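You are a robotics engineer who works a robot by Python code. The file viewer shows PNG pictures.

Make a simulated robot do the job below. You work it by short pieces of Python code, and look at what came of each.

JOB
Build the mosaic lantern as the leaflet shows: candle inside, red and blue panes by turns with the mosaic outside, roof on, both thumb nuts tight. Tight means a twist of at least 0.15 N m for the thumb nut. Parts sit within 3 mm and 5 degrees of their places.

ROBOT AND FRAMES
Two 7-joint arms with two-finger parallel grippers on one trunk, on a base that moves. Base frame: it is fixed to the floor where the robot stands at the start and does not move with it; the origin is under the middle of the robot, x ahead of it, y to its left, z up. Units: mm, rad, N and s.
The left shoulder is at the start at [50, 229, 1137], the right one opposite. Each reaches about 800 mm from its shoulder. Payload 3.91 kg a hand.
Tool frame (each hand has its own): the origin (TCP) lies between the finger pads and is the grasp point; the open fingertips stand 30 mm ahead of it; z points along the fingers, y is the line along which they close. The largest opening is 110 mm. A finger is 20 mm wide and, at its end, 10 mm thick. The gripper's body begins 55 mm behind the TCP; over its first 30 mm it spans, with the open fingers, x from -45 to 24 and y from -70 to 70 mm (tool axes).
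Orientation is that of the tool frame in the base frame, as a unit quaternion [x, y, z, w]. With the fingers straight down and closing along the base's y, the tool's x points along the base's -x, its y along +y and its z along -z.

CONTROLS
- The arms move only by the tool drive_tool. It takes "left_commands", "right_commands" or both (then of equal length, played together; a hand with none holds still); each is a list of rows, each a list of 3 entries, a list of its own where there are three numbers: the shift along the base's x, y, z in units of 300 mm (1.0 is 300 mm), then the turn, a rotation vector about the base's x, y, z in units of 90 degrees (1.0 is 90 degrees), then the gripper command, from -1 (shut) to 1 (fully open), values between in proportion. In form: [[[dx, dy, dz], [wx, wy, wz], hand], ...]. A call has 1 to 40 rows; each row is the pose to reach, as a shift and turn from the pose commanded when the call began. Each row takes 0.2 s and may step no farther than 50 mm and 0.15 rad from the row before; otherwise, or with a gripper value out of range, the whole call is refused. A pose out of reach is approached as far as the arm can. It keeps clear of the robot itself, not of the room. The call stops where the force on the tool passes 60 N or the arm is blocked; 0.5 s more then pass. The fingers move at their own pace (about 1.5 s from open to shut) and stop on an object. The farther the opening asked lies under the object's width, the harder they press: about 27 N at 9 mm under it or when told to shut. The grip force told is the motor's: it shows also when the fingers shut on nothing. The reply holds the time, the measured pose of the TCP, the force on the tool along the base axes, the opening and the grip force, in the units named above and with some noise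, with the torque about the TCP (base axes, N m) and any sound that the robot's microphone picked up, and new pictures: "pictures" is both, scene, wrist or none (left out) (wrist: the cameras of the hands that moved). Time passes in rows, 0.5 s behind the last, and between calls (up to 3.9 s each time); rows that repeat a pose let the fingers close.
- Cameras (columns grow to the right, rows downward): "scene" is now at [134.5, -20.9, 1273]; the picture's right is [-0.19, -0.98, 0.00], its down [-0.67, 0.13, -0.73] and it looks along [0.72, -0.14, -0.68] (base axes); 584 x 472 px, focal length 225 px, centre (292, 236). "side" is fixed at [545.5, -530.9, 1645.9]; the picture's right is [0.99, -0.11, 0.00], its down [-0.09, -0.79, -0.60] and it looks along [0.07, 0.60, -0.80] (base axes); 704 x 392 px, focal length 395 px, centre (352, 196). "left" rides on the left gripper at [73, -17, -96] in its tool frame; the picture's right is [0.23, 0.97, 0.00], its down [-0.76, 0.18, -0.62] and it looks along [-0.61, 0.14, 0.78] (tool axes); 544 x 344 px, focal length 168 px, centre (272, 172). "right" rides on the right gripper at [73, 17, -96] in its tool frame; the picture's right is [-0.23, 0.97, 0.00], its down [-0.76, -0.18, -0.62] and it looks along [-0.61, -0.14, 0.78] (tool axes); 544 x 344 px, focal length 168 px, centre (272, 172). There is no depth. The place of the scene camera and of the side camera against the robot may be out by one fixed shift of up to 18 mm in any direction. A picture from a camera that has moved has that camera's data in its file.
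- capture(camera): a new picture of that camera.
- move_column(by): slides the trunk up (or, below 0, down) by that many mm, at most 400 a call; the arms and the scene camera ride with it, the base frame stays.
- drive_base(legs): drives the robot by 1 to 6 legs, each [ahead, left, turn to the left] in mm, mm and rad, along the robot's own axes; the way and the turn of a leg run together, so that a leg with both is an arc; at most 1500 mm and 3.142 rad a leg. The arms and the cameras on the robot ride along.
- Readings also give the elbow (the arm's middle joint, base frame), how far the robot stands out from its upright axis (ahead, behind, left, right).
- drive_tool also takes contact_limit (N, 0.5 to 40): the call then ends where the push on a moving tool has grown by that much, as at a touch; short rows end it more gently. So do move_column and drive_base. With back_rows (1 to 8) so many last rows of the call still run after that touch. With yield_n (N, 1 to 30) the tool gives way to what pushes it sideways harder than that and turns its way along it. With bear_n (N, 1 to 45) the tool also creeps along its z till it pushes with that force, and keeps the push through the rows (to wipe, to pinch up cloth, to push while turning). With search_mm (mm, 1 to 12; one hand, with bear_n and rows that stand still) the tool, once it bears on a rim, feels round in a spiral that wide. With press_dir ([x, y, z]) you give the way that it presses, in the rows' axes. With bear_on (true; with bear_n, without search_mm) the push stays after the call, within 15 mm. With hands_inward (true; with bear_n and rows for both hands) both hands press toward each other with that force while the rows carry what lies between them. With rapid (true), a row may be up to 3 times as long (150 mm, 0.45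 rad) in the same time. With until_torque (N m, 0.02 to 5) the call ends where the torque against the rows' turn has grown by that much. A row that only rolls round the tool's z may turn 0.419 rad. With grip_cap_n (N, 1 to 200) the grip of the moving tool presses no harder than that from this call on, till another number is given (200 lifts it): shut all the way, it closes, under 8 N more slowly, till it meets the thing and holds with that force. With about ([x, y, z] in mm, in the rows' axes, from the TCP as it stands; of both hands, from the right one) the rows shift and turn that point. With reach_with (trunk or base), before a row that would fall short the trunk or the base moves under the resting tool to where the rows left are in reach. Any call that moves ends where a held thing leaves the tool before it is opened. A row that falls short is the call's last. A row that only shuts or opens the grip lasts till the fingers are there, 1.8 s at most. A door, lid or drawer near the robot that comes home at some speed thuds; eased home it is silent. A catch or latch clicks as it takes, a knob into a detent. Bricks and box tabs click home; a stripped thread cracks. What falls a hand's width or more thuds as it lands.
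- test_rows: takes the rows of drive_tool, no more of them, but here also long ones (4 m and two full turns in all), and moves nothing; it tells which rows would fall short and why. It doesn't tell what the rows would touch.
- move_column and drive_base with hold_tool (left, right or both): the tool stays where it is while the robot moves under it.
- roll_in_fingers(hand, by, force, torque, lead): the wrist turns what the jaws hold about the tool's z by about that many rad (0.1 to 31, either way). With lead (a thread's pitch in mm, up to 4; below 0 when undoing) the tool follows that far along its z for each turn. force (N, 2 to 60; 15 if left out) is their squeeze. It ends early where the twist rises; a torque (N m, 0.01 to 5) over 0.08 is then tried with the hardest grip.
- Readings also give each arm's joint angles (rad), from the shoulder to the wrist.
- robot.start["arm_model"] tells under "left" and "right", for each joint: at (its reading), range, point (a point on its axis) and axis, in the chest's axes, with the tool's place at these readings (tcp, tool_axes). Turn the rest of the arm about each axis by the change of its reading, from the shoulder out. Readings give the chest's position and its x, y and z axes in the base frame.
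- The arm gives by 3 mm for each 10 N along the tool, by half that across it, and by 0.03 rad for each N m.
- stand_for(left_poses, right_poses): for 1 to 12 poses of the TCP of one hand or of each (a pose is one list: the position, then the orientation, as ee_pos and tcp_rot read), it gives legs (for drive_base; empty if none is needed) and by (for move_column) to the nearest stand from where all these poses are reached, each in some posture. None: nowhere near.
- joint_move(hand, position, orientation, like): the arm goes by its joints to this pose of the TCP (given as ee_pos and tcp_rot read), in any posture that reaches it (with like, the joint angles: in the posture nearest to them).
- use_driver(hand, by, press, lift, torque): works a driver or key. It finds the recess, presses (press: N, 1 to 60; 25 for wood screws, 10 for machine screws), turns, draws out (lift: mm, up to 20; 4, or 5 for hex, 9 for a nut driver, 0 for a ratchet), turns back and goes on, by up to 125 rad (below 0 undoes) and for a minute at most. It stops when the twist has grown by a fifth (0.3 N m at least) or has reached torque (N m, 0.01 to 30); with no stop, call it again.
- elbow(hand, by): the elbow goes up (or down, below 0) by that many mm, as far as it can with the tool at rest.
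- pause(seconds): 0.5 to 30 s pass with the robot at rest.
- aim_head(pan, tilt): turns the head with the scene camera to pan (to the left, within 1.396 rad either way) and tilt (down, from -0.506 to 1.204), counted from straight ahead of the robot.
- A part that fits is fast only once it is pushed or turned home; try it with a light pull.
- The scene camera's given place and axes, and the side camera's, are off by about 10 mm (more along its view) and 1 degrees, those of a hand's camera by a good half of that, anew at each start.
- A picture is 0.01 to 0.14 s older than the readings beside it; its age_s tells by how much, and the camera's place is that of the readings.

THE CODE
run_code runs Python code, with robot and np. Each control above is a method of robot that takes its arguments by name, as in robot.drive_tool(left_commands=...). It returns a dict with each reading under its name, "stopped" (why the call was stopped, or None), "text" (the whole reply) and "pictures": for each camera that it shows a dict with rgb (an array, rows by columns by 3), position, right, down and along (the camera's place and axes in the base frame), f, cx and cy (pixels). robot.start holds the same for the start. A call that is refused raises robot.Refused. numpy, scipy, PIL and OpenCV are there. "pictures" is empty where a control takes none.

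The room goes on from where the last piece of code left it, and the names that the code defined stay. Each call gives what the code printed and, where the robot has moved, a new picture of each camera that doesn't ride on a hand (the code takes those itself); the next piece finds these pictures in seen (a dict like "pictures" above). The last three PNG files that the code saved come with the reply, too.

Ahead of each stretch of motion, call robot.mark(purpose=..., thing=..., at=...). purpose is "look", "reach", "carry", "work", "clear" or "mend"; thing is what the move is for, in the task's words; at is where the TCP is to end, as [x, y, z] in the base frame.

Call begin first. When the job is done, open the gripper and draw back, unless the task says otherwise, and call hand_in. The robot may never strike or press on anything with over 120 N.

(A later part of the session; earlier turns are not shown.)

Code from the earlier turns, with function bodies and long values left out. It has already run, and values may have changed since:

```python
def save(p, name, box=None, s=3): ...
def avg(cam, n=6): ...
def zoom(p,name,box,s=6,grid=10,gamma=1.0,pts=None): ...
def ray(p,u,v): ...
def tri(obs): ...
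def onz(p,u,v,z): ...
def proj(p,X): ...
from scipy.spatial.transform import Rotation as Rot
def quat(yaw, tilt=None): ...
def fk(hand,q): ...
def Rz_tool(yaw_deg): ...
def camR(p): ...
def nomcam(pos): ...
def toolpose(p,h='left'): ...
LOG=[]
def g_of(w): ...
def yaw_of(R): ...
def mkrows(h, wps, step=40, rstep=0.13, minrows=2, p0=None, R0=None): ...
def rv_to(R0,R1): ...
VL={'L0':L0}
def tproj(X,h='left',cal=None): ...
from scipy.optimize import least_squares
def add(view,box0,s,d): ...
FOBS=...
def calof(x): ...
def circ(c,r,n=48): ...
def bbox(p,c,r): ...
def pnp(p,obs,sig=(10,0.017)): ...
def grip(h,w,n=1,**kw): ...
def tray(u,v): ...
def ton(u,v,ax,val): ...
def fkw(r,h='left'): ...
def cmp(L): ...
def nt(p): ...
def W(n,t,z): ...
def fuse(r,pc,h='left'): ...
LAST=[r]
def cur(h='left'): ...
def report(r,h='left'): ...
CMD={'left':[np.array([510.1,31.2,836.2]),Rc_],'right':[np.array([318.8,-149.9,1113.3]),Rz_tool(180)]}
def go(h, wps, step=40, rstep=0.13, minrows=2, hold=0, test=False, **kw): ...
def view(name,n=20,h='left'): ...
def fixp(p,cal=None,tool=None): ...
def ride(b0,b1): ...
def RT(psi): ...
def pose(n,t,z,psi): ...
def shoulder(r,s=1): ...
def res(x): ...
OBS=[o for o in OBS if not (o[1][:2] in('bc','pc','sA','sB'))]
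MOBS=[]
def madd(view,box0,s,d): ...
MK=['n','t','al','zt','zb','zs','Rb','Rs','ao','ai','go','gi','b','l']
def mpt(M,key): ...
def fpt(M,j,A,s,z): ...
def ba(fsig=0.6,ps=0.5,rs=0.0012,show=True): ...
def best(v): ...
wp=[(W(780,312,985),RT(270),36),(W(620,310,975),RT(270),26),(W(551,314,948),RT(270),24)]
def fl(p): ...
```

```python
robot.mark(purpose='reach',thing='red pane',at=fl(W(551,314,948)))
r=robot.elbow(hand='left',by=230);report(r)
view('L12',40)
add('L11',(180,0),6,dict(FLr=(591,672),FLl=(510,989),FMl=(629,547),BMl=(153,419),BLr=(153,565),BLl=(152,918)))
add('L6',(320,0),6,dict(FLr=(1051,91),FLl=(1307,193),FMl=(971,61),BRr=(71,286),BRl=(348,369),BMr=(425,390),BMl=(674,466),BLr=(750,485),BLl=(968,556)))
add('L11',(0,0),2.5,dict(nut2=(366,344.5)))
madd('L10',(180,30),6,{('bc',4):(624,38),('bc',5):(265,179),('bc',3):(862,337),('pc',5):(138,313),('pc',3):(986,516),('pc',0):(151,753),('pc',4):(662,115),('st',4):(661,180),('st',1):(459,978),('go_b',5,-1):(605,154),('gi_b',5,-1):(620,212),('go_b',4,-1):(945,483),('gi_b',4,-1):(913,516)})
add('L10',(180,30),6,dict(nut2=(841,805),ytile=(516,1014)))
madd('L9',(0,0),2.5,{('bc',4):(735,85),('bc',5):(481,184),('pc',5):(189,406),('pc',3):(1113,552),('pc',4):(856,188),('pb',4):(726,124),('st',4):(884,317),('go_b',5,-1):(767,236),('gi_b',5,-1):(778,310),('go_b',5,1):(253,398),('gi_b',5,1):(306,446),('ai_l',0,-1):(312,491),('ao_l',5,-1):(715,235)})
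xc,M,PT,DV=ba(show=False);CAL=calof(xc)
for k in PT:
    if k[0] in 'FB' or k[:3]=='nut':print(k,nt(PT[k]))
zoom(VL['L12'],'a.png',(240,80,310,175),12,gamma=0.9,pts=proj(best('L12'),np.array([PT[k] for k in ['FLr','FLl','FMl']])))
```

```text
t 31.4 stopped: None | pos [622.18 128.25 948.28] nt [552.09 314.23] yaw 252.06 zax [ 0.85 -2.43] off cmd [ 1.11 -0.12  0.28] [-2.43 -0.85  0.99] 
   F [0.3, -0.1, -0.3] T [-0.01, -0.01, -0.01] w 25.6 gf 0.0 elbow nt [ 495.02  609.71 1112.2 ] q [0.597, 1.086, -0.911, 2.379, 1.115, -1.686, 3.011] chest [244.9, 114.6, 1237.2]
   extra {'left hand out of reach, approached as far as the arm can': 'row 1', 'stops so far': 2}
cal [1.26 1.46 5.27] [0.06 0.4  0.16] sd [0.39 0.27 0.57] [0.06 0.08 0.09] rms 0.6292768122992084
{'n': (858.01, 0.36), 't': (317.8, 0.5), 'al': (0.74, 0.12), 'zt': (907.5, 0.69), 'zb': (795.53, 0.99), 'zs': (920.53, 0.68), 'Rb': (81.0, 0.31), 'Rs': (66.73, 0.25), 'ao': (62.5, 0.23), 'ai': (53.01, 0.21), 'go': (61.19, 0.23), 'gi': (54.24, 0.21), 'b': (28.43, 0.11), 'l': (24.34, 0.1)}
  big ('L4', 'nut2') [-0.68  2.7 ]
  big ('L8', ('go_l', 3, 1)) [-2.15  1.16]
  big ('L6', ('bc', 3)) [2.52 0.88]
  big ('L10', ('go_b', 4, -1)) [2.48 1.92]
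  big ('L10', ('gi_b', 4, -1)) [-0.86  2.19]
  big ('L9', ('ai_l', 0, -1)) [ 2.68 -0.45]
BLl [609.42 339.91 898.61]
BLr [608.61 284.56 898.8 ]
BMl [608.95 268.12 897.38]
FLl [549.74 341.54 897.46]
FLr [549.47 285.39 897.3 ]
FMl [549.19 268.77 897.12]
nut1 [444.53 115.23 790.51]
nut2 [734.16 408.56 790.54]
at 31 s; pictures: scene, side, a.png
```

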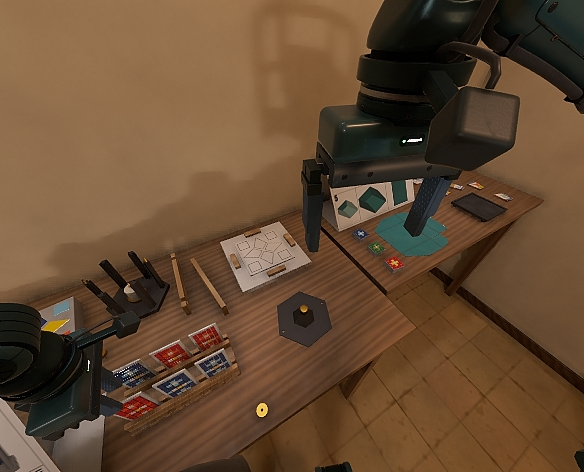

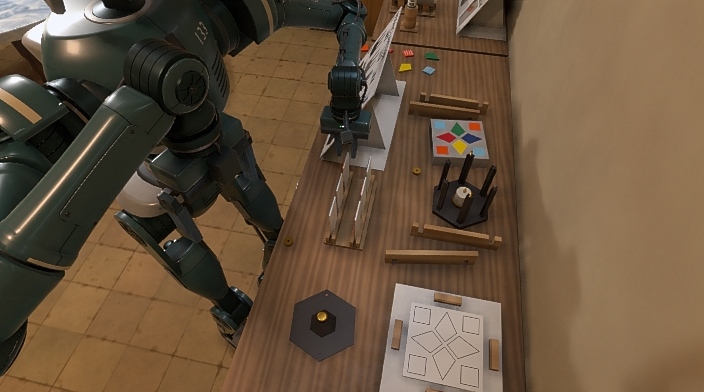

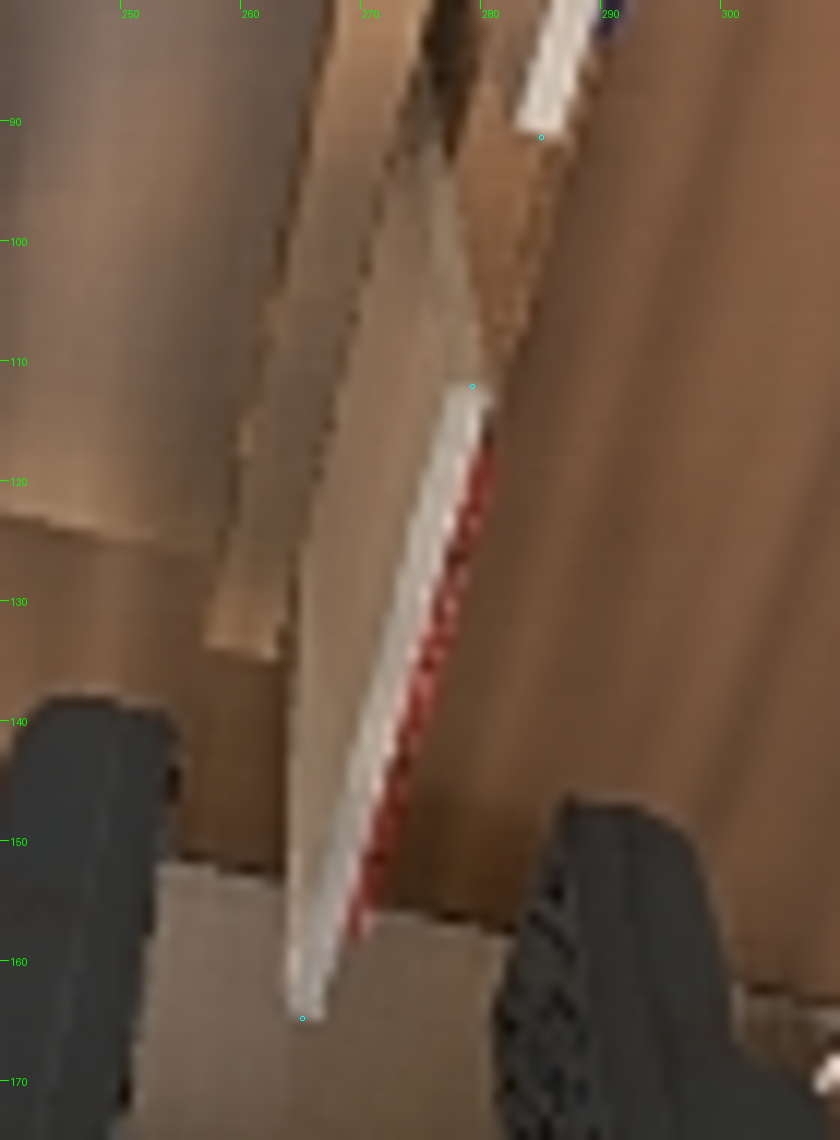

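```python
def armpts(q,h='left',r=None):
    r=r or LAST[0];p,R,pts=fk(h,q);A=np.array(r['chest axes']).T;c=np.array(r['chest position'])
    return c+A@p,A@R,c+pts@A.T
def swivel(pts):
    s,e,w=pts[1],pts[3],pts[5];u=(w-s)/np.linalg.norm(w-s);l=np.cross([0,0,1],u);l/=np.linalg.norm(l);up=np.cross(u,l)
    return np.arctan2((e-s)@up,(e-s)@l)
def ik(p,R,sw,q0,h='left',r=None):
    def res(q):
        a,B,pts=armpts(q,h,r);return np.r_[a-p,300*rv_to(B,R),200*((swivel(pts)-sw+np.pi)%(2*np.pi)-np.pi)]
    s=least_squares(res,q0);return s.x,np.abs(s.fun).max()
LEAF=np.array([W(449+153*a,t,781+259*a) for a in np.linspace(0.3,1,15) for t in np.linspace(402,830,40)])
def leafd(pts):
    out=[]
    for a,b in ((pts[1],pts[3]),(pts[3],pts[5])):
        S=a+np.linspace(0,1,20)[:,None]*(b-a);out.append(np.linalg.norm(S[:,None]-LEAF[None],axis=2).min())
    return np.array(out)
q0=np.array(LAST[0]['left_joint angles']);print('now',np.degrees(swivel(armpts(q0)[2])),leafd(armpts(q0)[2]))
for e in LOG: 
    if e[0]=='left': print(round(np.degrees(swivel(armpts(e[1]['left_joint angles'],r=e[1])[2]))),end=' ')
print()
for nm,p in (('FL',W(549,313,905)),('FLup',W(549,313,1040)),('BL',W(608,312,905))):
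    q=q0.copy()
    for sw in (-30,-20,-10,0,15,30,45,60,75):
        q,e=ik(p,RT(269.7),np.radians(sw),q);pts=armpts(q)[2];print(nm,sw,q,nt(pts[3]),leafd(pts))
```

```text
now -16.126638470178495 [130.07 113.76]
10 8 10 10 9 10 10 10 11 16 15 15 12 -16 -16 
FL -30 [ 0.22  0.9  -0.62  2.31  0.87 -1.79  2.84] [ 447.49  591.28 1043.59] [134.88  91.23]
FL -20 [ 0.41  1.02 -0.85  2.31  0.95 -1.66  2.94] [ 474.09  603.8  1080.57] [130.83  89.81]
FL -10 [ 0.68  1.1  -1.16  2.31  1.02 -1.52  3.03] [ 499.71  608.51 1119.98] [129.86  90.94]
FL 0 [ 1.03  1.13 -1.56  2.31  1.07 -1.38  3.11] [ 523.56  605.28 1160.63] [143.98  94.32]
FL 15 [ 1.54  1.07 -2.13  2.31  1.14 -1.16  3.22] [ 554.47  585.8  1221.21] [187.36 101.69]
FL 30 [ 1.85  0.91 -2.5   2.31  1.18 -0.94  3.33] [ 577.7   550.04 1277.67] [238.61 109.74]
FL 45 [ 2.02  0.7  -2.74  2.31  1.2  -0.72  3.46] [ 591.66  500.44 1326.14] [275.46 115.57]
FL 60 [ 2.11  0.48 -2.9   2.31  1.16 -0.49  3.62] [ 595.41  440.37 1363.34] [297.35 117.33]
FL 75 [ 2.15  0.25 -3.03  2.31  0.96 -0.28  3.94] [ 588.67  373.93 1386.72] [311.12 117.34]
FLup -30 [ 0.64  0.94 -0.56  2.45  1.37 -2.06  3.08] [ 514.06  578.45 1093.25] [102.81 102.81]
FLup -20 [ 0.82  1.07 -0.78  2.45  1.43 -1.89  3.11] [ 521.54  597.72 1137.48] [126.41 126.41]
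FLup -10 [ 1.12  1.16 -1.12  2.45  1.49 -1.73  3.13] [ 526.68  609.35 1184.62] [163.06 163.06]
FLup 0 [ 1.54  1.2  -1.57  2.45  1.54 -1.56  3.14] [ 529.34  612.97 1233.23] [206.45 199.77]
FLup 15 [ 2.12  1.12 -2.21  2.45  1.62 -1.31  3.13] [ 528.49  603.23 1305.69] [275.43 213.67]
FLup 30 [ 2.45  0.94 -2.58  2.45  1.71 -1.06  3.11] [ 521.95  575.95 1373.21] [322.02 216.42]
FLup 45 [ 2.6   0.72 -2.8   2.45  1.83 -0.82  3.05] [ 510.14  533.   1431.18] [341.36 216.42]
FLup 60 [ 2.68  0.49 -2.94  2.45  2.01 -0.58  2.92] [ 493.88  477.31 1475.67] [346.86 216.42]
FLup 75 [ 2.72  0.25 -3.05  2.45  2.36 -0.38  2.61] [ 474.27  412.67 1503.64] [347.23 216.41]
BL -30 [ 0.36  0.87 -0.63  2.12  0.93 -1.77  2.72] [ 472.34  575.85 1046.29] [114.85  54.52]
BL -20 [ 0.53  0.98 -0.85  2.12  1.02 -1.65  2.8 ] [ 493.79  589.85 1082.9 ] [115.03  59.4 ]
BL -10 [ 0.77  1.06 -1.15  2.12  1.1  -1.51  2.88] [ 514.54  596.48 1121.92] [119.88  66.56]
BL 0 [ 1.07  1.1  -1.51  2.12  1.17 -1.37  2.94] [ 533.94  595.53 1162.16] [139.9   75.51]
BL 15 [ 1.54  1.05 -2.05  2.12  1.27 -1.15  3.03] [ 559.25  580.03 1222.14] [187.11  88.5 ]
BL 30 [ 1.85  0.9  -2.45  2.12  1.36 -0.93  3.09] [ 578.5   548.67 1278.03] [238.86  98.82]
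BL 45 [ 2.02  0.71 -2.71  2.12  1.44 -0.7   3.15] [ 590.38  503.57 1326.03] [275.7  104.54]
BL 60 [ 2.12  0.5  -2.89  2.12  1.54 -0.47  3.18] [ 594.08  447.82 1362.86] [297.38 105.68]
BL 75 [ 2.16  0.28 -3.04  2.12  1.69 -0.24  3.15] [ 589.36  385.22 1386.01] [310.3  105.68]
at 31 s; pictures: none, as the robot has not moved
```

```python
robot.mark(purpose='reach',thing='red pane',at=fl(W(548.5,313.3,905)))
r=go('left',[(W(548.4,313.3,905),RT(269.6),16)],step=18)
p=view('L13',20)
P=best('L13');print(nt(PT['FLr']),nt(PT['FLl']))
zoom(p,'a.png',(235,90,315,215),9,gamma=0.9,pts=proj(P,np.array([PT[k] for k in ['FLr','FLl','FMl']])))
```

```text
t 32.6 stopped: None | pos [618.71 128.54 904.33] nt [548.71 313.44] yaw 251.56 zax [ 0.31 -0.74] off cmd [ 0.34  0.03 -0.67] [-0.74 -0.31 -0.73] 
   F [-0.2, -1.1, 0.4] T [0.02, 0.0, 0.0] w 15.7 gf 0.0 elbow nt [ 485.93  607.6  1095.6 ] q [0.513, 1.059, -0.976, 2.313, 0.984, -1.597, 2.974] chest [244.9, 114.6, 1237.2]
   extra {"left joints allow a turn about the tool's z of": [6.109, 0.0], 'stops so far': 2}
[549.47 285.39 897.3 ] [549.74 341.54 897.46]
at 33 s; pictures: scene, side, a.png
```

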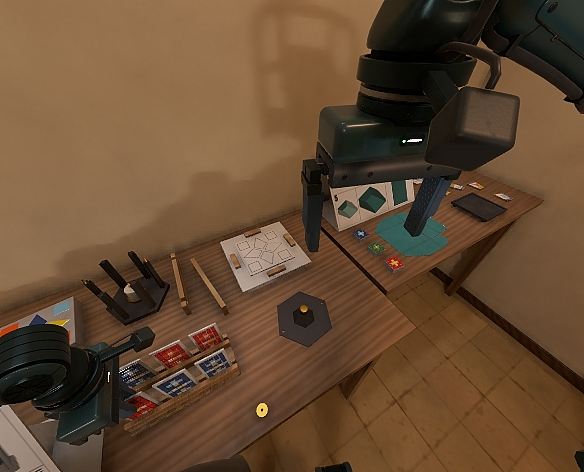

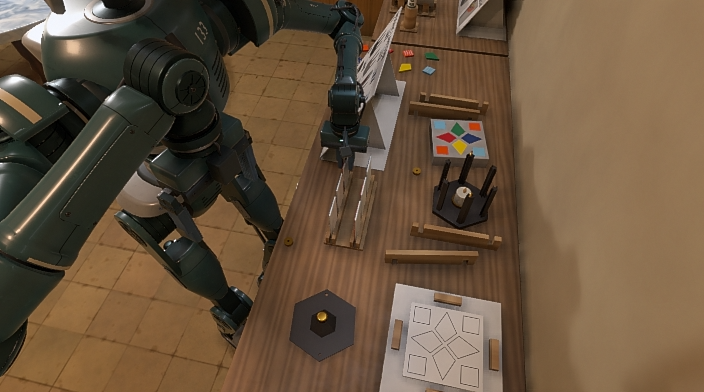

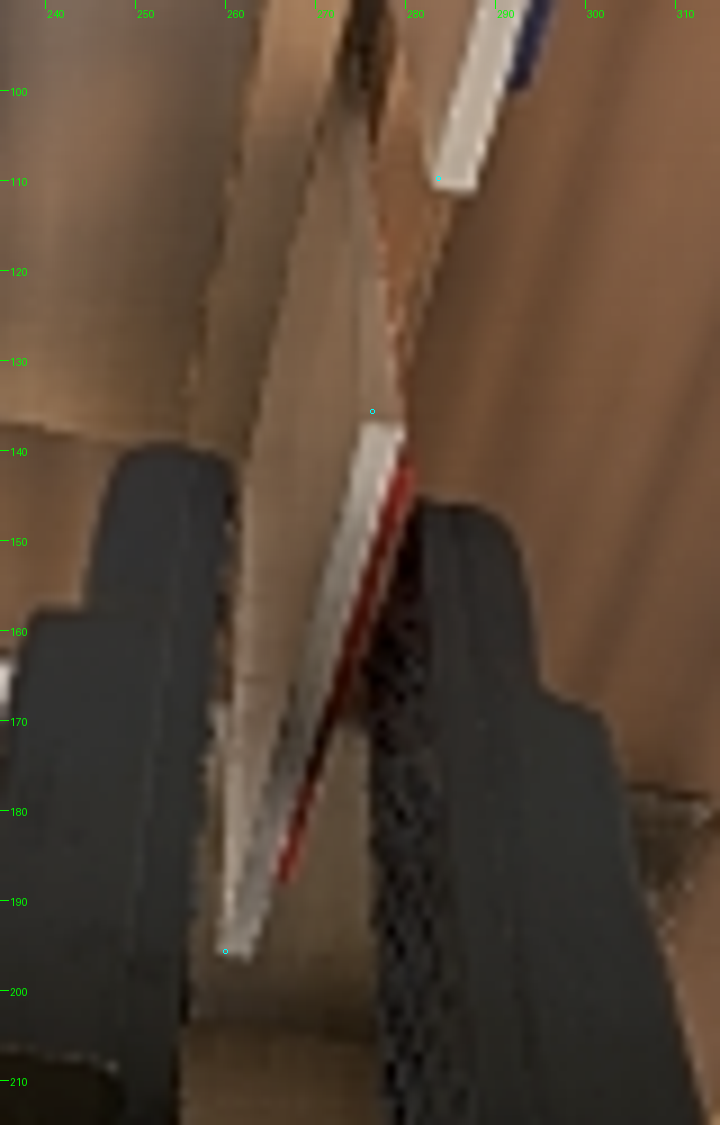

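```python
add('L13',(235,90),9,dict(FLr=(384,424),FLl=(233,959),FMl=(453,191)))
r=grip('left',0)
view('L14',20)
T1=fpt(M,1,58.6,0,1044)
robot.mark(purpose='carry',thing='red pane',at=fl(T1))
wp=[(W(548.4,313.3,950),RT(269.6),None),(W(550,313.3,1030),RT(255),None),(W(620,315,1060),RT(232),None),(fpt(M,1,40,0,1060),RT(160),None),(T1,RT(150+M['al']),None)]
go('left',wp,test=True)
zoom(VL['L14'],'a.png',(235,90,315,215),9,gamma=0.9)
```

```text
t 33.8 stopped: None | pos [618.57 128.59 904.31] nt [548.55 313.45] yaw 251.55 zax [ 0.09 -0.72] off cmd [ 0.19  0.09 -0.69] [-0.72 -0.09 -0.87] 
   F [0.0, 0.5, -0.3] T [-0.01, 0.02, 0.02] w 4.9 gf 16.0 elbow nt [ 485.93  607.6  1095.6 ] q [0.513, 1.059, -0.976, 2.313, 0.984, -1.597, 2.974] chest [244.9, 114.6, 1237.2]
   extra {'left_mean force': [0.06, 0.07, -0.22], 'right_mean force': [0.2, 0.09, -0.08], "left joints allow a turn about the tool's z of": [6.109, 0.0], 'stops so far': 2}
19 every row is in reach
at 34 s; pictures: scene, side, a.png
```

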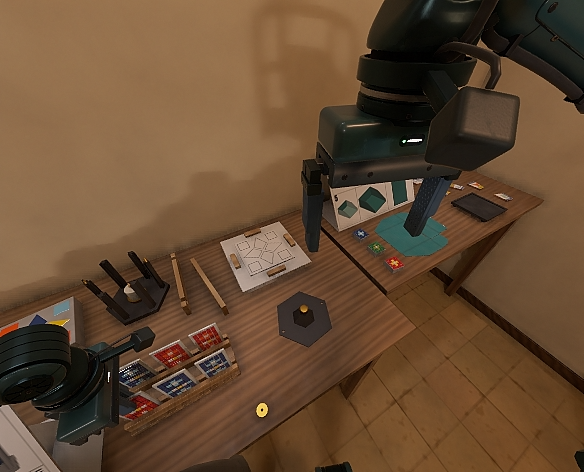

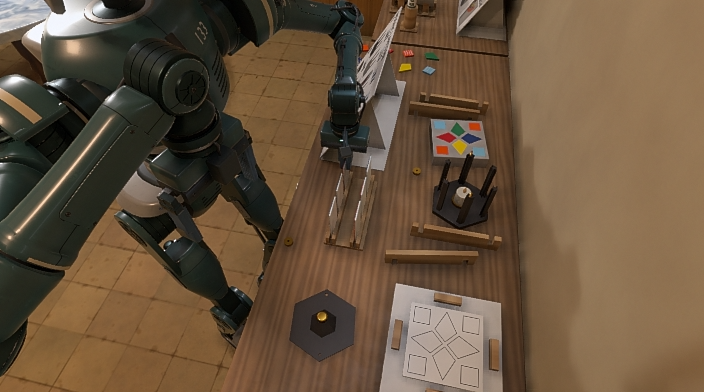

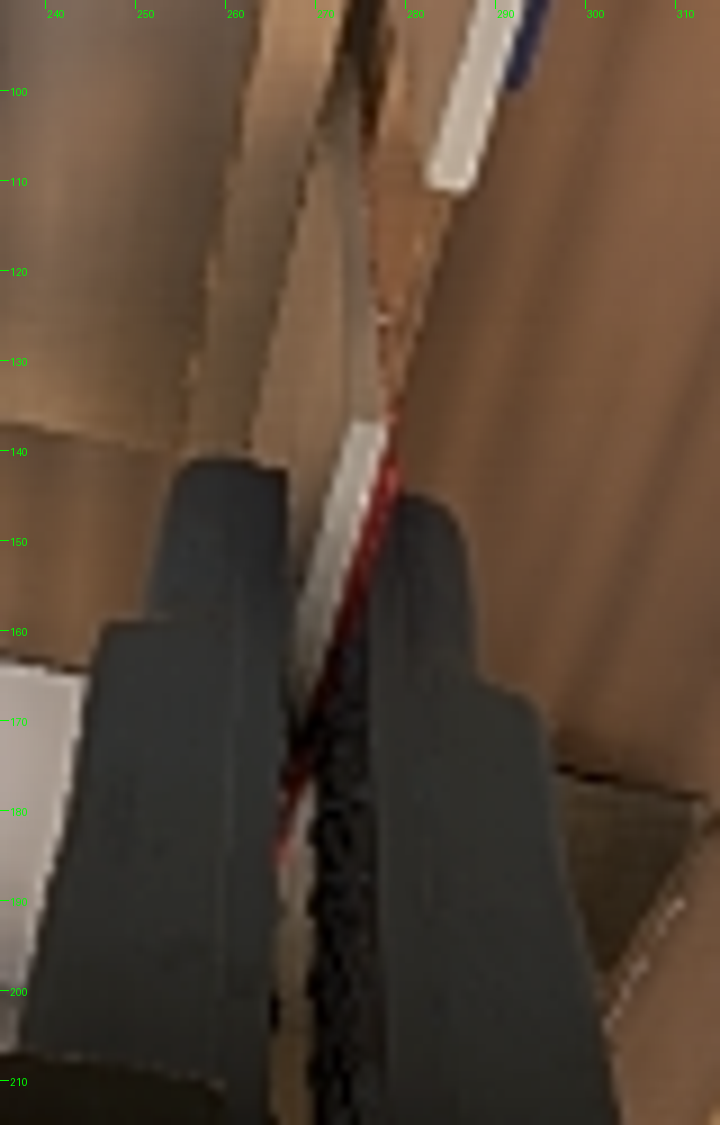

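```python
r=go('left',wp,step=35)
p=view('L15',40)
def mall(M,js=range(6)):
    return [(k,j,s) for j in js for s in (-1,1) for k in ('go_b','gi_b','go_l','gi_l')]+[(k,j) for j in range(6) for k in ('pc','bc')]+[('st',1),('st',4)]
def mproj(P,keys): return proj(P,np.array([mpt(M,k) for k in keys]))
zoom(p,'a.png',(0,0,544,260),2.5,grid=50,gamma=0.7)
zoom(p,'b.png',(175,50,305,160),9,gamma=0.55,pts=mproj(best('L15'),mall(M)))
```

```text
t 38.1 stopped: None | pos [ 957.45   77.09 1043.09] nt [886.77 369.19] yaw 132.84 zax [3.64 2.19] off cmd [ 0.2   0.22 -0.91] [ 2.18 -3.64  1.68] 
   F [-0.8, -0.6, -1.0] T [0.02, 0.01, 0.02] w 5.0 gf 16.1 elbow nt [ 608.97  478.08 1193.6 ] q [1.367, 0.675, -1.093, 0.867, 1.216, -1.724, -0.065] chest [244.8, 114.9, 1235.5]
   extra {"left joints allow a turn about the tool's z of": [2.967, -3.142], 'stops so far': 2}
at 38 s; pictures: scene, side, a.png, b.png
```

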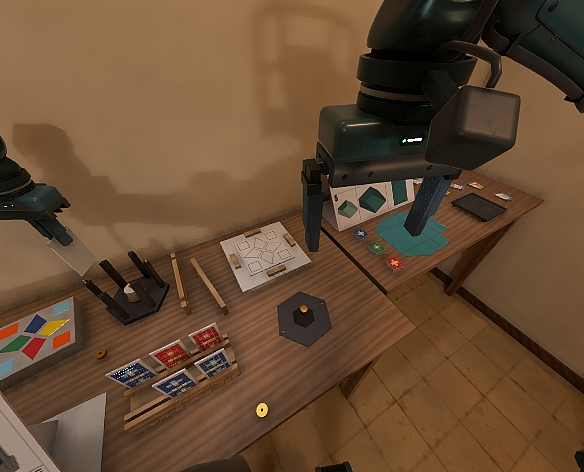

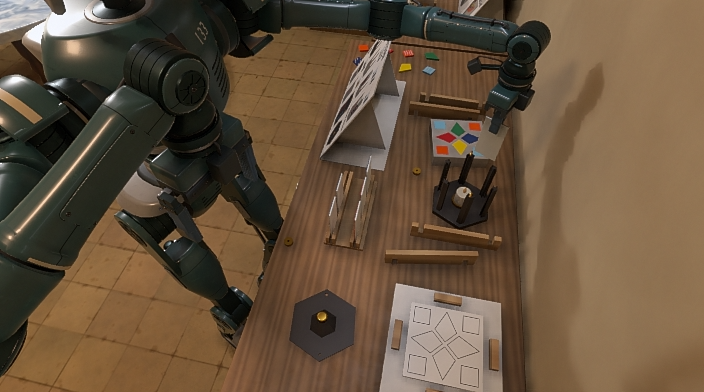

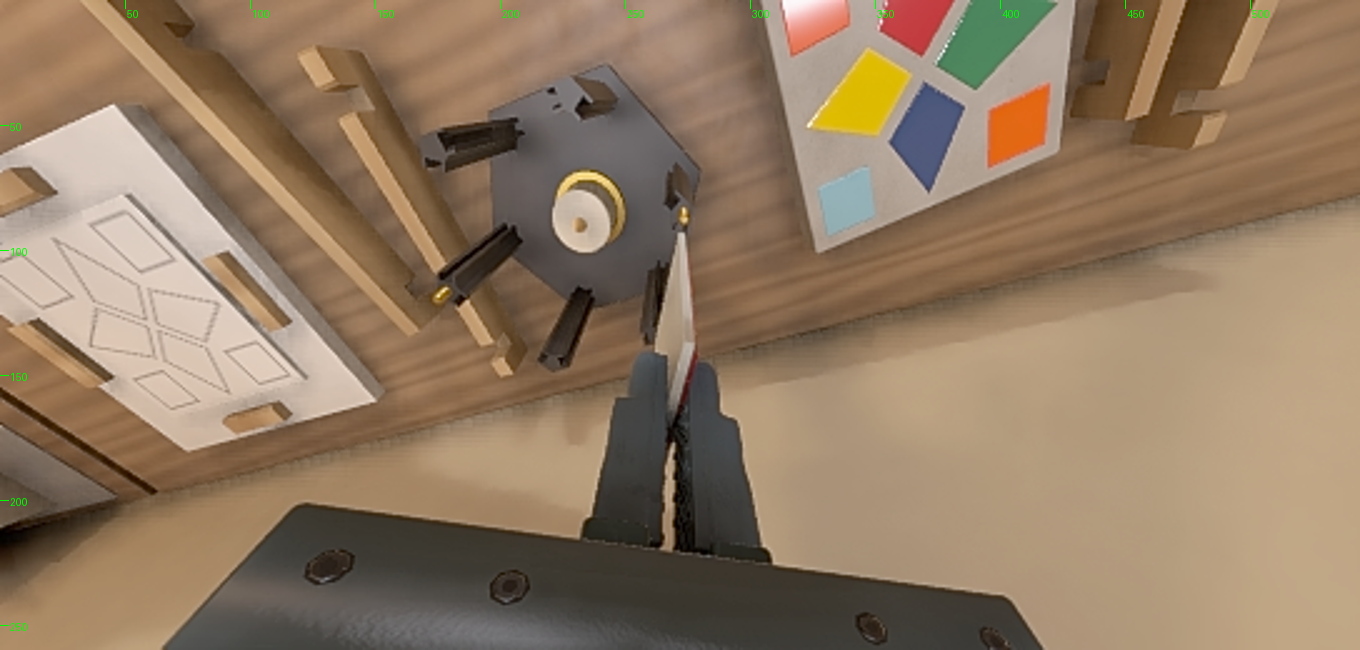

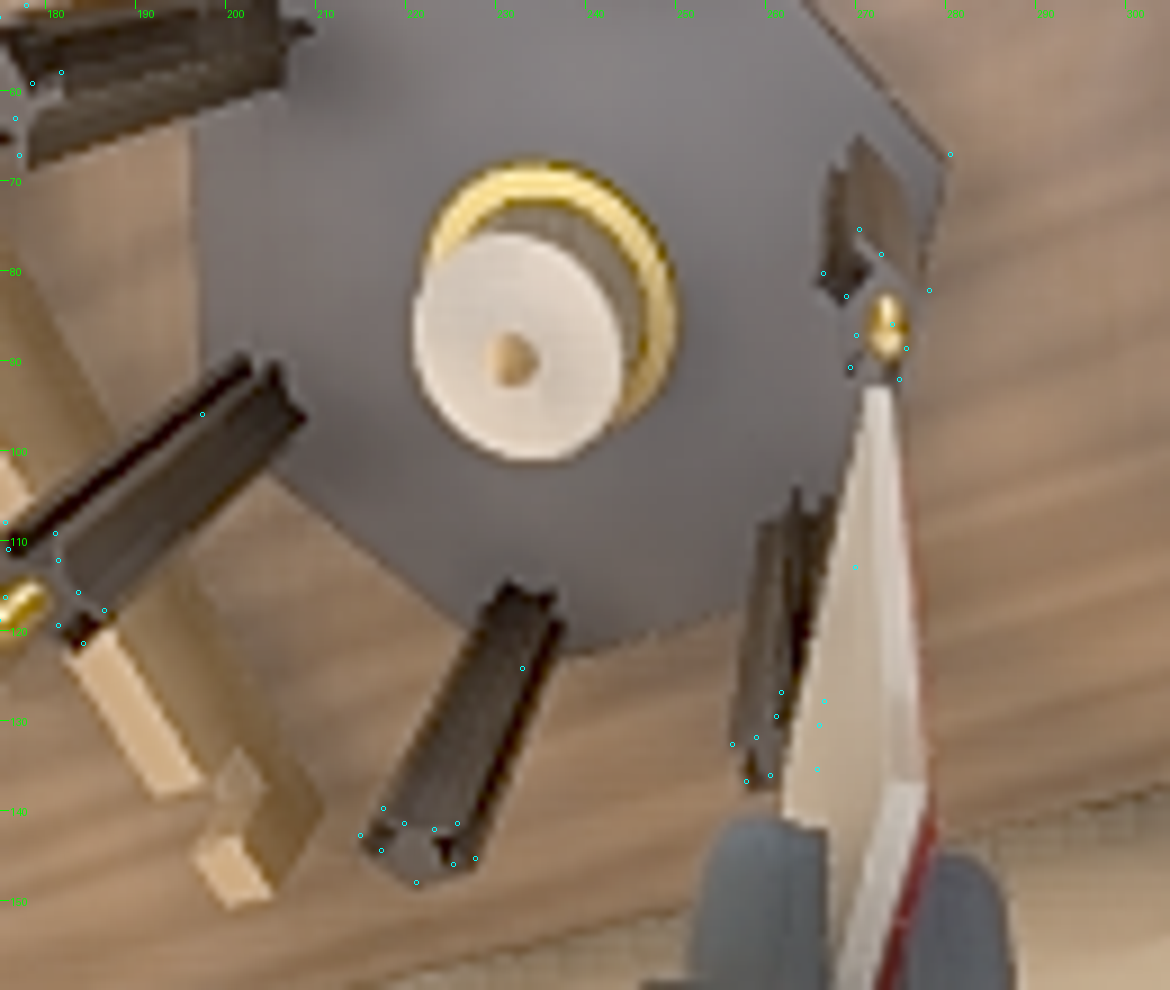

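```python
from scipy.ndimage import map_coordinates, gaussian_filter
PLACED=[]
def prism(poly,z0,z1):
    poly=np.array(poly)[:,:2];c=poly.mean(0);N=[];d=[]
    for a,b in zip(poly,np.roll(poly,-1,0)):
        n=np.array([b[1]-a[1],a[0]-b[0]]);n/=np.linalg.norm(n)
        if n@(c-a)>0:n=-n
        N.append([*n,0]);d.append(n@a)
    return np.array(N+[[0,0,1],[0,0,-1]]),np.array(d+[z1,-z0])
def hidden(o,X,prs,shrink=0.25):
    D=X-o;h=np.zeros(len(X),bool)
    for N,d,gr in prs:
        den=D@N.T;num=(d-shrink+gr-N@o)[None];t=num/np.where(np.abs(den)<1e-9,1e-9,den)
        t0=np.where(den<0,t,-np.inf).max(1);t1=np.where(den>=0,t,np.inf).min(1)
        h|=(np.maximum(t0,0)<np.minimum(t1,1))
    return h
def postpoly(M,k,z):
    return [fpt(M,k,M['ai'],M['l'],z),fpt(M,k,M['ao'],M['l'],z),fpt(M,k,M['ao'],M['ao']*np.tan(np.pi/6),z),fpt(M,k+1,M['ao'],-M['l'],z),fpt(M,k+1,M['ai'],-M['l'],z)]
def medges(M):
    E=[]
    for k in range(6):
        E.append((mpt(M,('bc',k)),mpt(M,('bc',k+1)),('b',k)))
        T=postpoly(M,k,M['zt']);B=postpoly(M,k,M['zb'])
        for i in range(5): E.append((B[i],T[i],('v',k,i)))
        E.append((T[1],T[2],('t',k,k)));E.append((T[2],T[3],('t',k,k+1)))
    return E
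def toolbox(tool,x0,x1,y0,y1,z0,z1):
    t,R=tool;N=np.r_[R.T,-R.T];return N,np.array([x1,y1,z1,-x0,-y0,-z0])+N@t
def occl(v,held='pane'):
    p=VL[v];w=p.get('w',5)/2
    prs=[(*prism(postpoly(M,k,0),M['zb'],M['zt']),0) for k in range(6)]
    prs.append((*prism(circ(W(M['n'],M['t'],0),19,12),M['zb'],M['zb']+41),2))
    for k in (1,4): prs.append((*prism(circ(mpt(M,('st',k)),2.5,6),M['zt'],M['zs']),2))
    for j in p.get('placed',[]): prs.append((*prism([fpt(M,j,a,s,0) for a,s in((56,-28),(56,28),(61,28),(61,-28))],M['zb'],M['zt']),1))
    for s in (1,-1):
        y=sorted([s*w,s*(w+14)]);prs.append((*toolbox(p['tool'],-10,10,y[0],y[1],-60,30),3))
    prs.append((*toolbox(p['tool'],-24,24,-58,58,-90,-55),2))
    if held=='pane': prs.append((*toolbox(p['tool'],-28,28,-2.5,2.5,7,120),3))
    if held=='candle': prs.append((*toolbox(p['tool'],-19,19,-19,19,19,61),3))
    return prs
def samples(v,held):
    P=best(v);o=P['position'];out=[];prs=occl(v,held)
    for ie,(a,b,tag) in enumerate(medges(M)):
        if tag[0]=='v':
            Q=np.array(postpoly(M,tag[1],0))[:,:2]-o[:2];c=Q.mean(0)
            if np.linalg.norm(c)<22: continue
            ang=np.arctan2(c[0]*Q[:,1]-c[1]*Q[:,0],Q@c)
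            if tag[2] not in (ang.argmin(),ang.argmax()): continue
        else:
            j=tag[1]+1 if tag[0]=='b' else tag[2];nrm=fpt(M,j,1,0,0)-fpt(M,j,0,0,0)
            if nrm@(o-a)>0: continue
        if min((a-o)@P['along'],(b-o)@P['along'])<10: continue
        L=np.linalg.norm(np.diff(proj(P,np.array([a,b])),axis=0));n=int(min(L/2,30))
        if n<2: continue
        s=np.linspace(0.12,0.88,n);X=a+s[:,None]*(b-a);uv=proj(P,X)
        ok=~hidden(o,X,prs)&(uv[:,0]>5)&(uv[:,0]<539)&(uv[:,1]>5)&(uv[:,1]<339)
        out+=[(ie,q) for q in s[ok]]
    return out
def edge_search(img,uv,nr,rng=2.0):
    ts=np.arange(-rng-0.5,rng+0.51,0.125);Q=uv[:,None]+ts[None,:,None]*nr[:,None]-0.5
    I=np.stack([map_coordinates(img[...,c],[Q[...,1],Q[...,0]],order=3,mode='nearest') for c in range(3)],-1)
    G=np.linalg.norm(I[:,8:]-I[:,:-8],axis=2);tt=ts[4:-4];i=G.argmax(1)
    return tt[i],G.max(1),(i>0)&(i<len(tt)-1)
def spts(E,S):
    A=np.array([e[0] for e in E]);B=np.array([e[1] for e in E]);i=np.array([s[0] for s in S]);q=np.array([s[1] for s in S])
    return A[i]+q[:,None]*(B[i]-A[i]),(B[i]-A[i])
EOBS={}
def pert(v,d,cal=None): return fixp(VL[v],cal or CAL,(VL[v]['tool'][0]+d[:3],Rot.from_rotvec(d[3:]).as_matrix()@VL[v]['tool'][1]))
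def efit(v,held='pane',name=None,box=None,s=6,rngs=(2.5,1.5,1.0)):
    img=gaussian_filter(VL[v]['rgb'].astype(float),(0.4,0.4,0));d=DV.get(v,np.zeros(6)).copy();E=medges(M)
    for rng in rngs:
        DV[v]=d;S=samples(v,held);X,T=spts(E,S);P=pert(v,d);uv=proj(P,X);tg=proj(P,X+T*0.01)-uv;tg/=np.linalg.norm(tg,axis=1)[:,None];nr=np.c_[-tg[:,1],tg[:,0]]
        t,g,ok=edge_search(img,uv,nr,rng);ok&=g>14;m=(uv+t[:,None]*nr)[ok];X=X[ok];nr=nr[ok]
        f=lambda d:np.r_[((proj(pert(v,d),X)-m)*nr).sum(1)/0.3,d[:3]/[2,2,0.25],d[3:]/[0.0005,0.0005,0.003]]
        so=least_squares(f,d,loss='soft_l1',x_scale=[1,1,1,.005,.005,.005]);d=so.x
    DV[v]=d;EOBS[v]=([a for a,b in zip(S,ok) if b],m,nr)
    print(v,'edges',len(m),'med res px %.2f'%(np.median(np.abs(so.fun[:-6]))*.3),'tool corr nt',nt(d[:3]),d[3:]*1000)
    if name: zoom(VL[v],name,box,s,gamma=0.55,pts=np.r_[m,mproj(best(v),mall(M))])
for v,h in (('L6','candle'),('L7','candle'),('L8','candle'),('L9','candle'),('L10',None),('L11',None)): efit(v,h)
efit('L15','pane','a.png',(160,20,300,160),8)
efit('L10',None,'b.png',(190,30,350,200),6)
```

```text
L6 edges 154 med res px 0.13 tool corr nt [-0.03 -0.03 -0.12] [-0.01  0.19  2.52]
L7 edges 174 med res px 0.14 tool corr nt [ 0.36 -0.3  -0.82] [ 0.01 -0.07  3.96]
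L8 edges 239 med res px 0.12 tool corr nt [-0.52 -0.37 -0.66] [-0.37  0.13  2.79]
L9 edges 215 med res px 0.12 tool corr nt [-0.02 -0.13 -0.16] [-0.22 -0.26  1.22]
L10 edges 258 med res px 0.13 tool corr nt [ 0.16  0.22 -1.3 ] [ 0.24 -0.49  0.57]
L11 edges 57 med res px 0.14 tool corr nt [ 1.69 -2.9  -0.26] [-0.06  0.31 10.98]
L15 edges 202 med res px 0.22 tool corr nt [-1.46  0.83 -0.82] [ 0.18 -0.73  1.53]
L10 edges 258 med res px 0.13 tool corr nt [ 0.16  0.23 -1.29] [ 0.21 -0.48  0.6 ]
at 38 s; pictures: a.png, b.png
```

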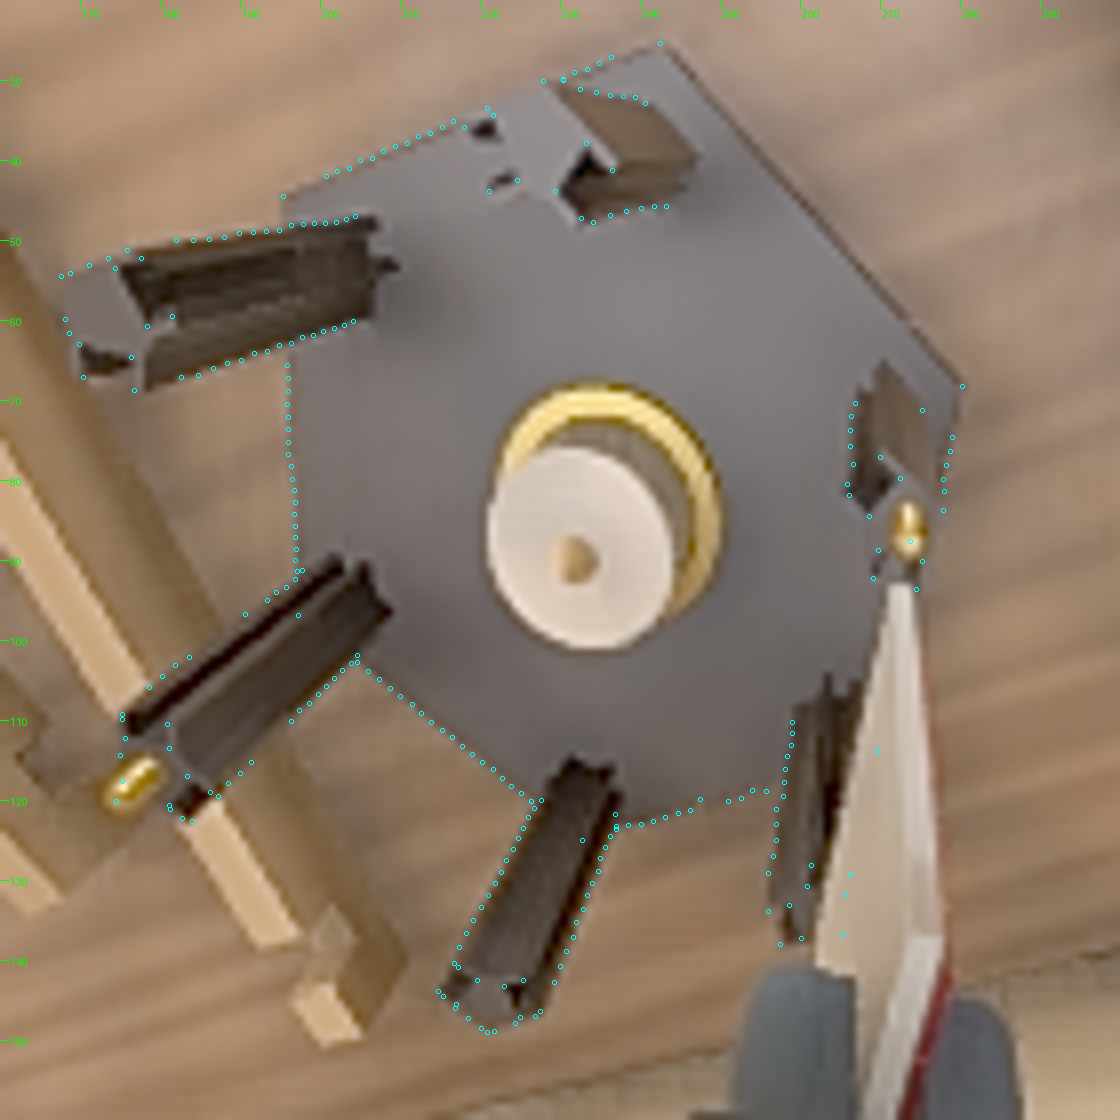

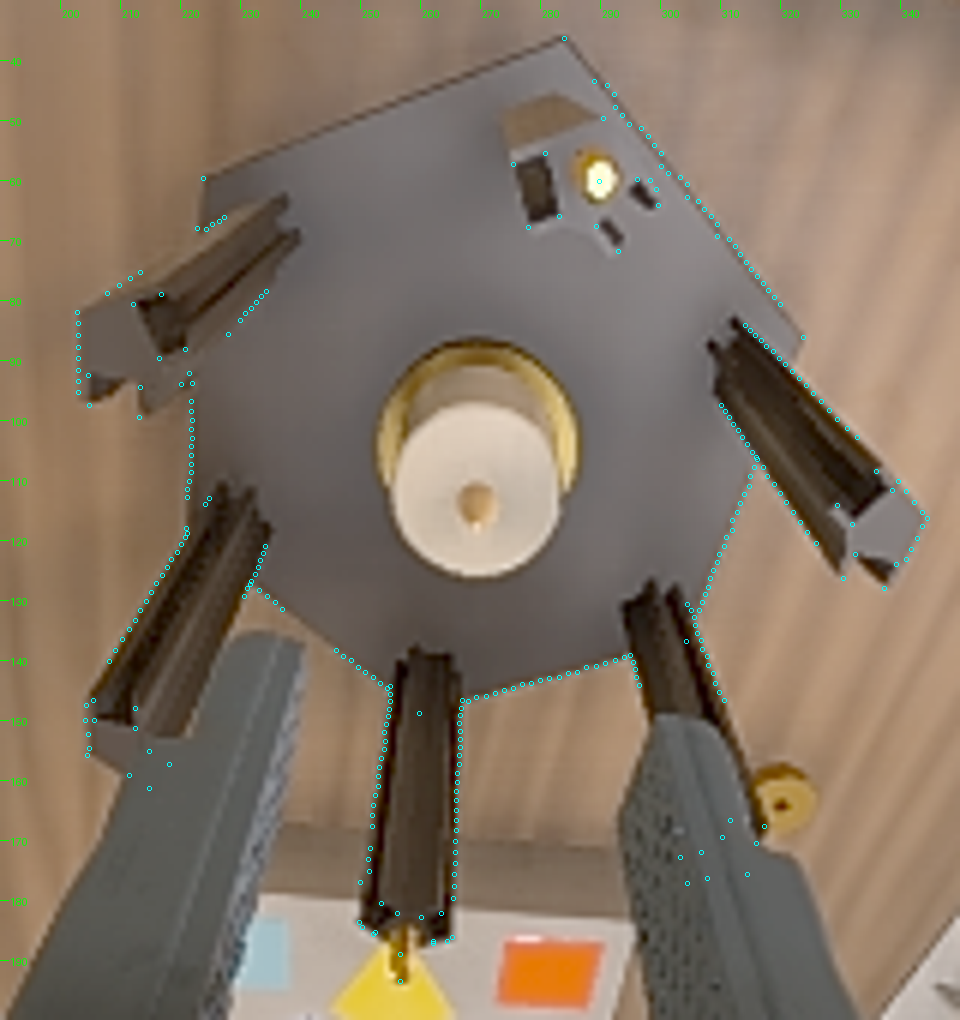

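```python
import time
def ba(fsig=0.6,ps=0.55,rs=0.0012,show=True,es=0.5):
    names=sorted({o[1] for o in OBS if sum(1 for b in OBS if b[1]==o[1])>1})
    X0=np.array([tri([(fixp(VL[v]),u,w) for v,n,u,w in OBS if n==nm])[0] for nm in names])
    ob=[o for o in OBS if o[1] in names];idx={n:i for i,n in enumerate(names)}
    vs=sorted({o[0] for o in ob+MOBS}|set(EOBS));nm=len(MK);nvw=len(vs)
    cache={}
    def model(x):
        k=x.tobytes()
        if k not in cache:
            Mx=dict(zip(MK,x));E=medges(Mx);cache[k]=(np.array([mpt(Mx,o[1]) for o in MOBS]),np.concatenate([spts(E,EOBS[v][0])[0] for v in EOBS]))
        return cache[k]
    vi=np.array([vs.index(o[0]) for o in ob+MOBS]+[vs.index(v) for v in EOBS for _ in EOBS[v][0]]);pi=[idx[o[1]] for o in ob]
    UV=np.r_[np.array([o[2:] for o in ob+MOBS]),np.concatenate([EOBS[v][1] for v in EOBS])];NR=np.concatenate([EOBS[v][2] for v in EOBS]);npt=len(ob)+len(MOBS)
    T0=np.array([VL[v]['tool'][0] for v in vs]);R0_=np.array([VL[v]['tool'][1] for v in vs]);FX=np.array([f[0] for f in FOBS],float);FU=np.array([f[1:] for f in FOBS])
    def res(x):
        cal=calof(x);D=x[6+nm:6+nm+6*nvw].reshape(-1,6);X=x[6+nm+6*nvw:].reshape(-1,3);a,b=model(x[6:6+nm])
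        R=Rot.from_rotvec(D[:,3:]).as_matrix()@R0_;C=T0+D[:,:3]+R@cal[0];Rc=R@cal[1]
        Y=np.einsum('ni,nij->nj',np.r_[X[pi],a,b]-C[vi],Rc[vi]);e=np.array([272,172])+167.7*Y[:,:2]/Y[:,2:]-UV
        return np.r_[e[:npt].ravel()/0.35,((tproj(FX,cal=cal)-FU)/fsig).ravel(),(e[npt:]*NR).sum(1)/es,x[:3]/4,x[3:6]/0.01,(D[:,:3]/ps).ravel(),(D[:,3:]/rs).ravel()]
    s=least_squares(res,np.r_[xc,[M[k] for k in MK],np.zeros(6*nvw),X0.ravel()],loss='soft_l1',x_scale='jac',max_nfev=40)
    sd=np.sqrt(np.diag(np.linalg.inv(s.jac.T@s.jac)))
    print('cal',s.x[:3],np.degrees(s.x[3:6]),'sd',sd[:3],np.degrees(sd[3:6]),'rms',np.sqrt(np.mean(s.fun**2)))
    print({k:round(float(a),2) for k,a,b in zip(MK,s.x[6:],sd[6:])})
    D=s.x[6+nm:6+nm+6*nvw].reshape(-1,6)
    if show:
        for v,d in zip(vs,D): print(v,nt(d[:3]),d[3:]*1000)
    return s.x[:6],dict(zip(MK,map(float,s.x[6:6+nm]))),dict(zip(names,s.x[6+nm+6*nvw:].reshape(-1,3))),dict(zip(vs,D))
EOBS.pop('L11')
xc,M,PT,DV=ba(show=False);CAL=calof(xc)
for v,h in (('L6','candle'),('L7','candle'),('L8','candle'),('L9','candle'),('L10',None),('L15','pane')): efit(v,h,rngs=(1.25,1))
xc,M,PT,DV=ba();CAL=calof(xc)
for k in PT:
    if k[0] in 'FB' or k[:3]=='nut':print(k,nt(PT[k]))
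pp=tproj([[x,y,z] for x in (28,-28) for y in (-2.5,0.5) for z in (7,119)]+[[x,-2.5,119] for x in (-14,0,14)],cal=CAL)
zoom(VL['L15'],'a.png',(250,78,290,148),16,grid=5,gamma=0.7,pts=pp);print(pp)
D15=avg('side',30);S15=avg('scene',30)
zoom(D15,'b.png',(455,100,520,180),12,gamma=0.7)
```

```text
cal [1.52 1.44 4.73] [0.11 0.36 0.22] sd [0.34 0.27 0.59] [0.04 0.07 0.08] rms 0.5483016409296086
{'n': 858.25, 't': 317.49, 'al': 0.61, 'zt': 908.15, 'zb': 795.56, 'zs': 921.08, 'Rb': 81.55, 'Rs': 66.8, 'ao': 62.6, 'ai': 53.03, 'go': 61.28, 'gi': 54.32, 'b': 28.45, 'l': 24.48}
L6 edges 152 med res px 0.13 tool corr nt [ 0.08  0.32 -0.01] [0.02 0.03 1.17]
L7 edges 173 med res px 0.13 tool corr nt [ 0.48 -0.29 -0.21] [0.11 0.02 2.85]
L8 edges 236 med res px 0.12 tool corr nt [-0.39 -0.48 -0.37] [-0.03  0.01  1.59]
L9 edges 214 med res px 0.12 tool corr nt [ 0.11 -0.26  0.07] [ 0.06 -0.34  0.23]
L10 edges 256 med res px 0.13 tool corr nt [ 0.25  0.22 -0.44] [ 0.14 -0.35 -1.18]
L15 edges 200 med res px 0.13 tool corr nt [-0.67  0.51 -0.16] [ 0.02 -0.48  0.93]
cal [1.51 1.43 4.72] [0.12 0.37 0.22] sd [0.34 0.27 0.59] [0.04 0.07 0.08] rms 0.5428385185141401
{'n': 858.25, 't': 317.5, 'al': 0.61, 'zt': 908.14, 'zb': 795.54, 'zs': 921.07, 'Rb': 81.58, 'Rs': 66.81, 'ao': 62.62, 'ai': 53.05, 'go': 61.29, 'gi': 54.33, 'b': 28.45, 'l': 24.48}
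L0 [0.32 0.13 0.24] [-0.06 -0.73  0.35]
L1 [ 0.05  0.06 -0.04] [ 0.19 -0.02  0.01]
L10 [ 0.25  0.29 -0.22] [-0.48 -0.31 -1.04]
L11 [-0.53  0.38  0.05] [ 0.22  0.1  -0.05]
L13 [ 0.57 -0.23 -0.18] [ 0.03 -0.02  0.16]
L15 [-0.6   0.43 -0.13] [ 0.31 -0.5   0.19]
L2 [ 0.15 -0.1   0.06] [ 0.02 -0.07 -0.15]
L3 [-0.44  0.17 -0.18] [ 0.11  0.02 -0.15]
L4 [ 0.11 -0.22  0.16] [-0.46 -0.42 -0.02]
L6 [-0.1   0.26  0.38] [0.59 0.06 0.55]
L7 [ 0.33 -0.27  0.11] [-0.24 -0.15  0.08]
L8 [-0.41 -0.5  -0.31] [-0.46  0.2   0.65]
L9 [ 0.1  -0.28  0.08] [-0.39 -0.41 -0.33]
BLl [609.23 339.83 899.06]
BLr [608.36 284.46 899.27]
BMl [608.69 268.02 897.87]
FLl [549.63 341.28 898.22]
FLr [549.16 285.44 897.78]
FMl [548.8  268.72 897.58]
nut1 [444.12 114.89 790.61]
nut2 [734.31 408.47 790.61]
[[274.02 135.45]
 [272.35  91.92]
 [278.57 136.41]
 [274.86  92.56]
 [258.26 195.14]
 [262.89 135.15]
 [261.77 195.69]
 [265.04 135.61]
 [264.98 125.59]
 [267.24 115.26]
 [269.69 104.08]]
at 38 s; pictures: a.png, b.png
```

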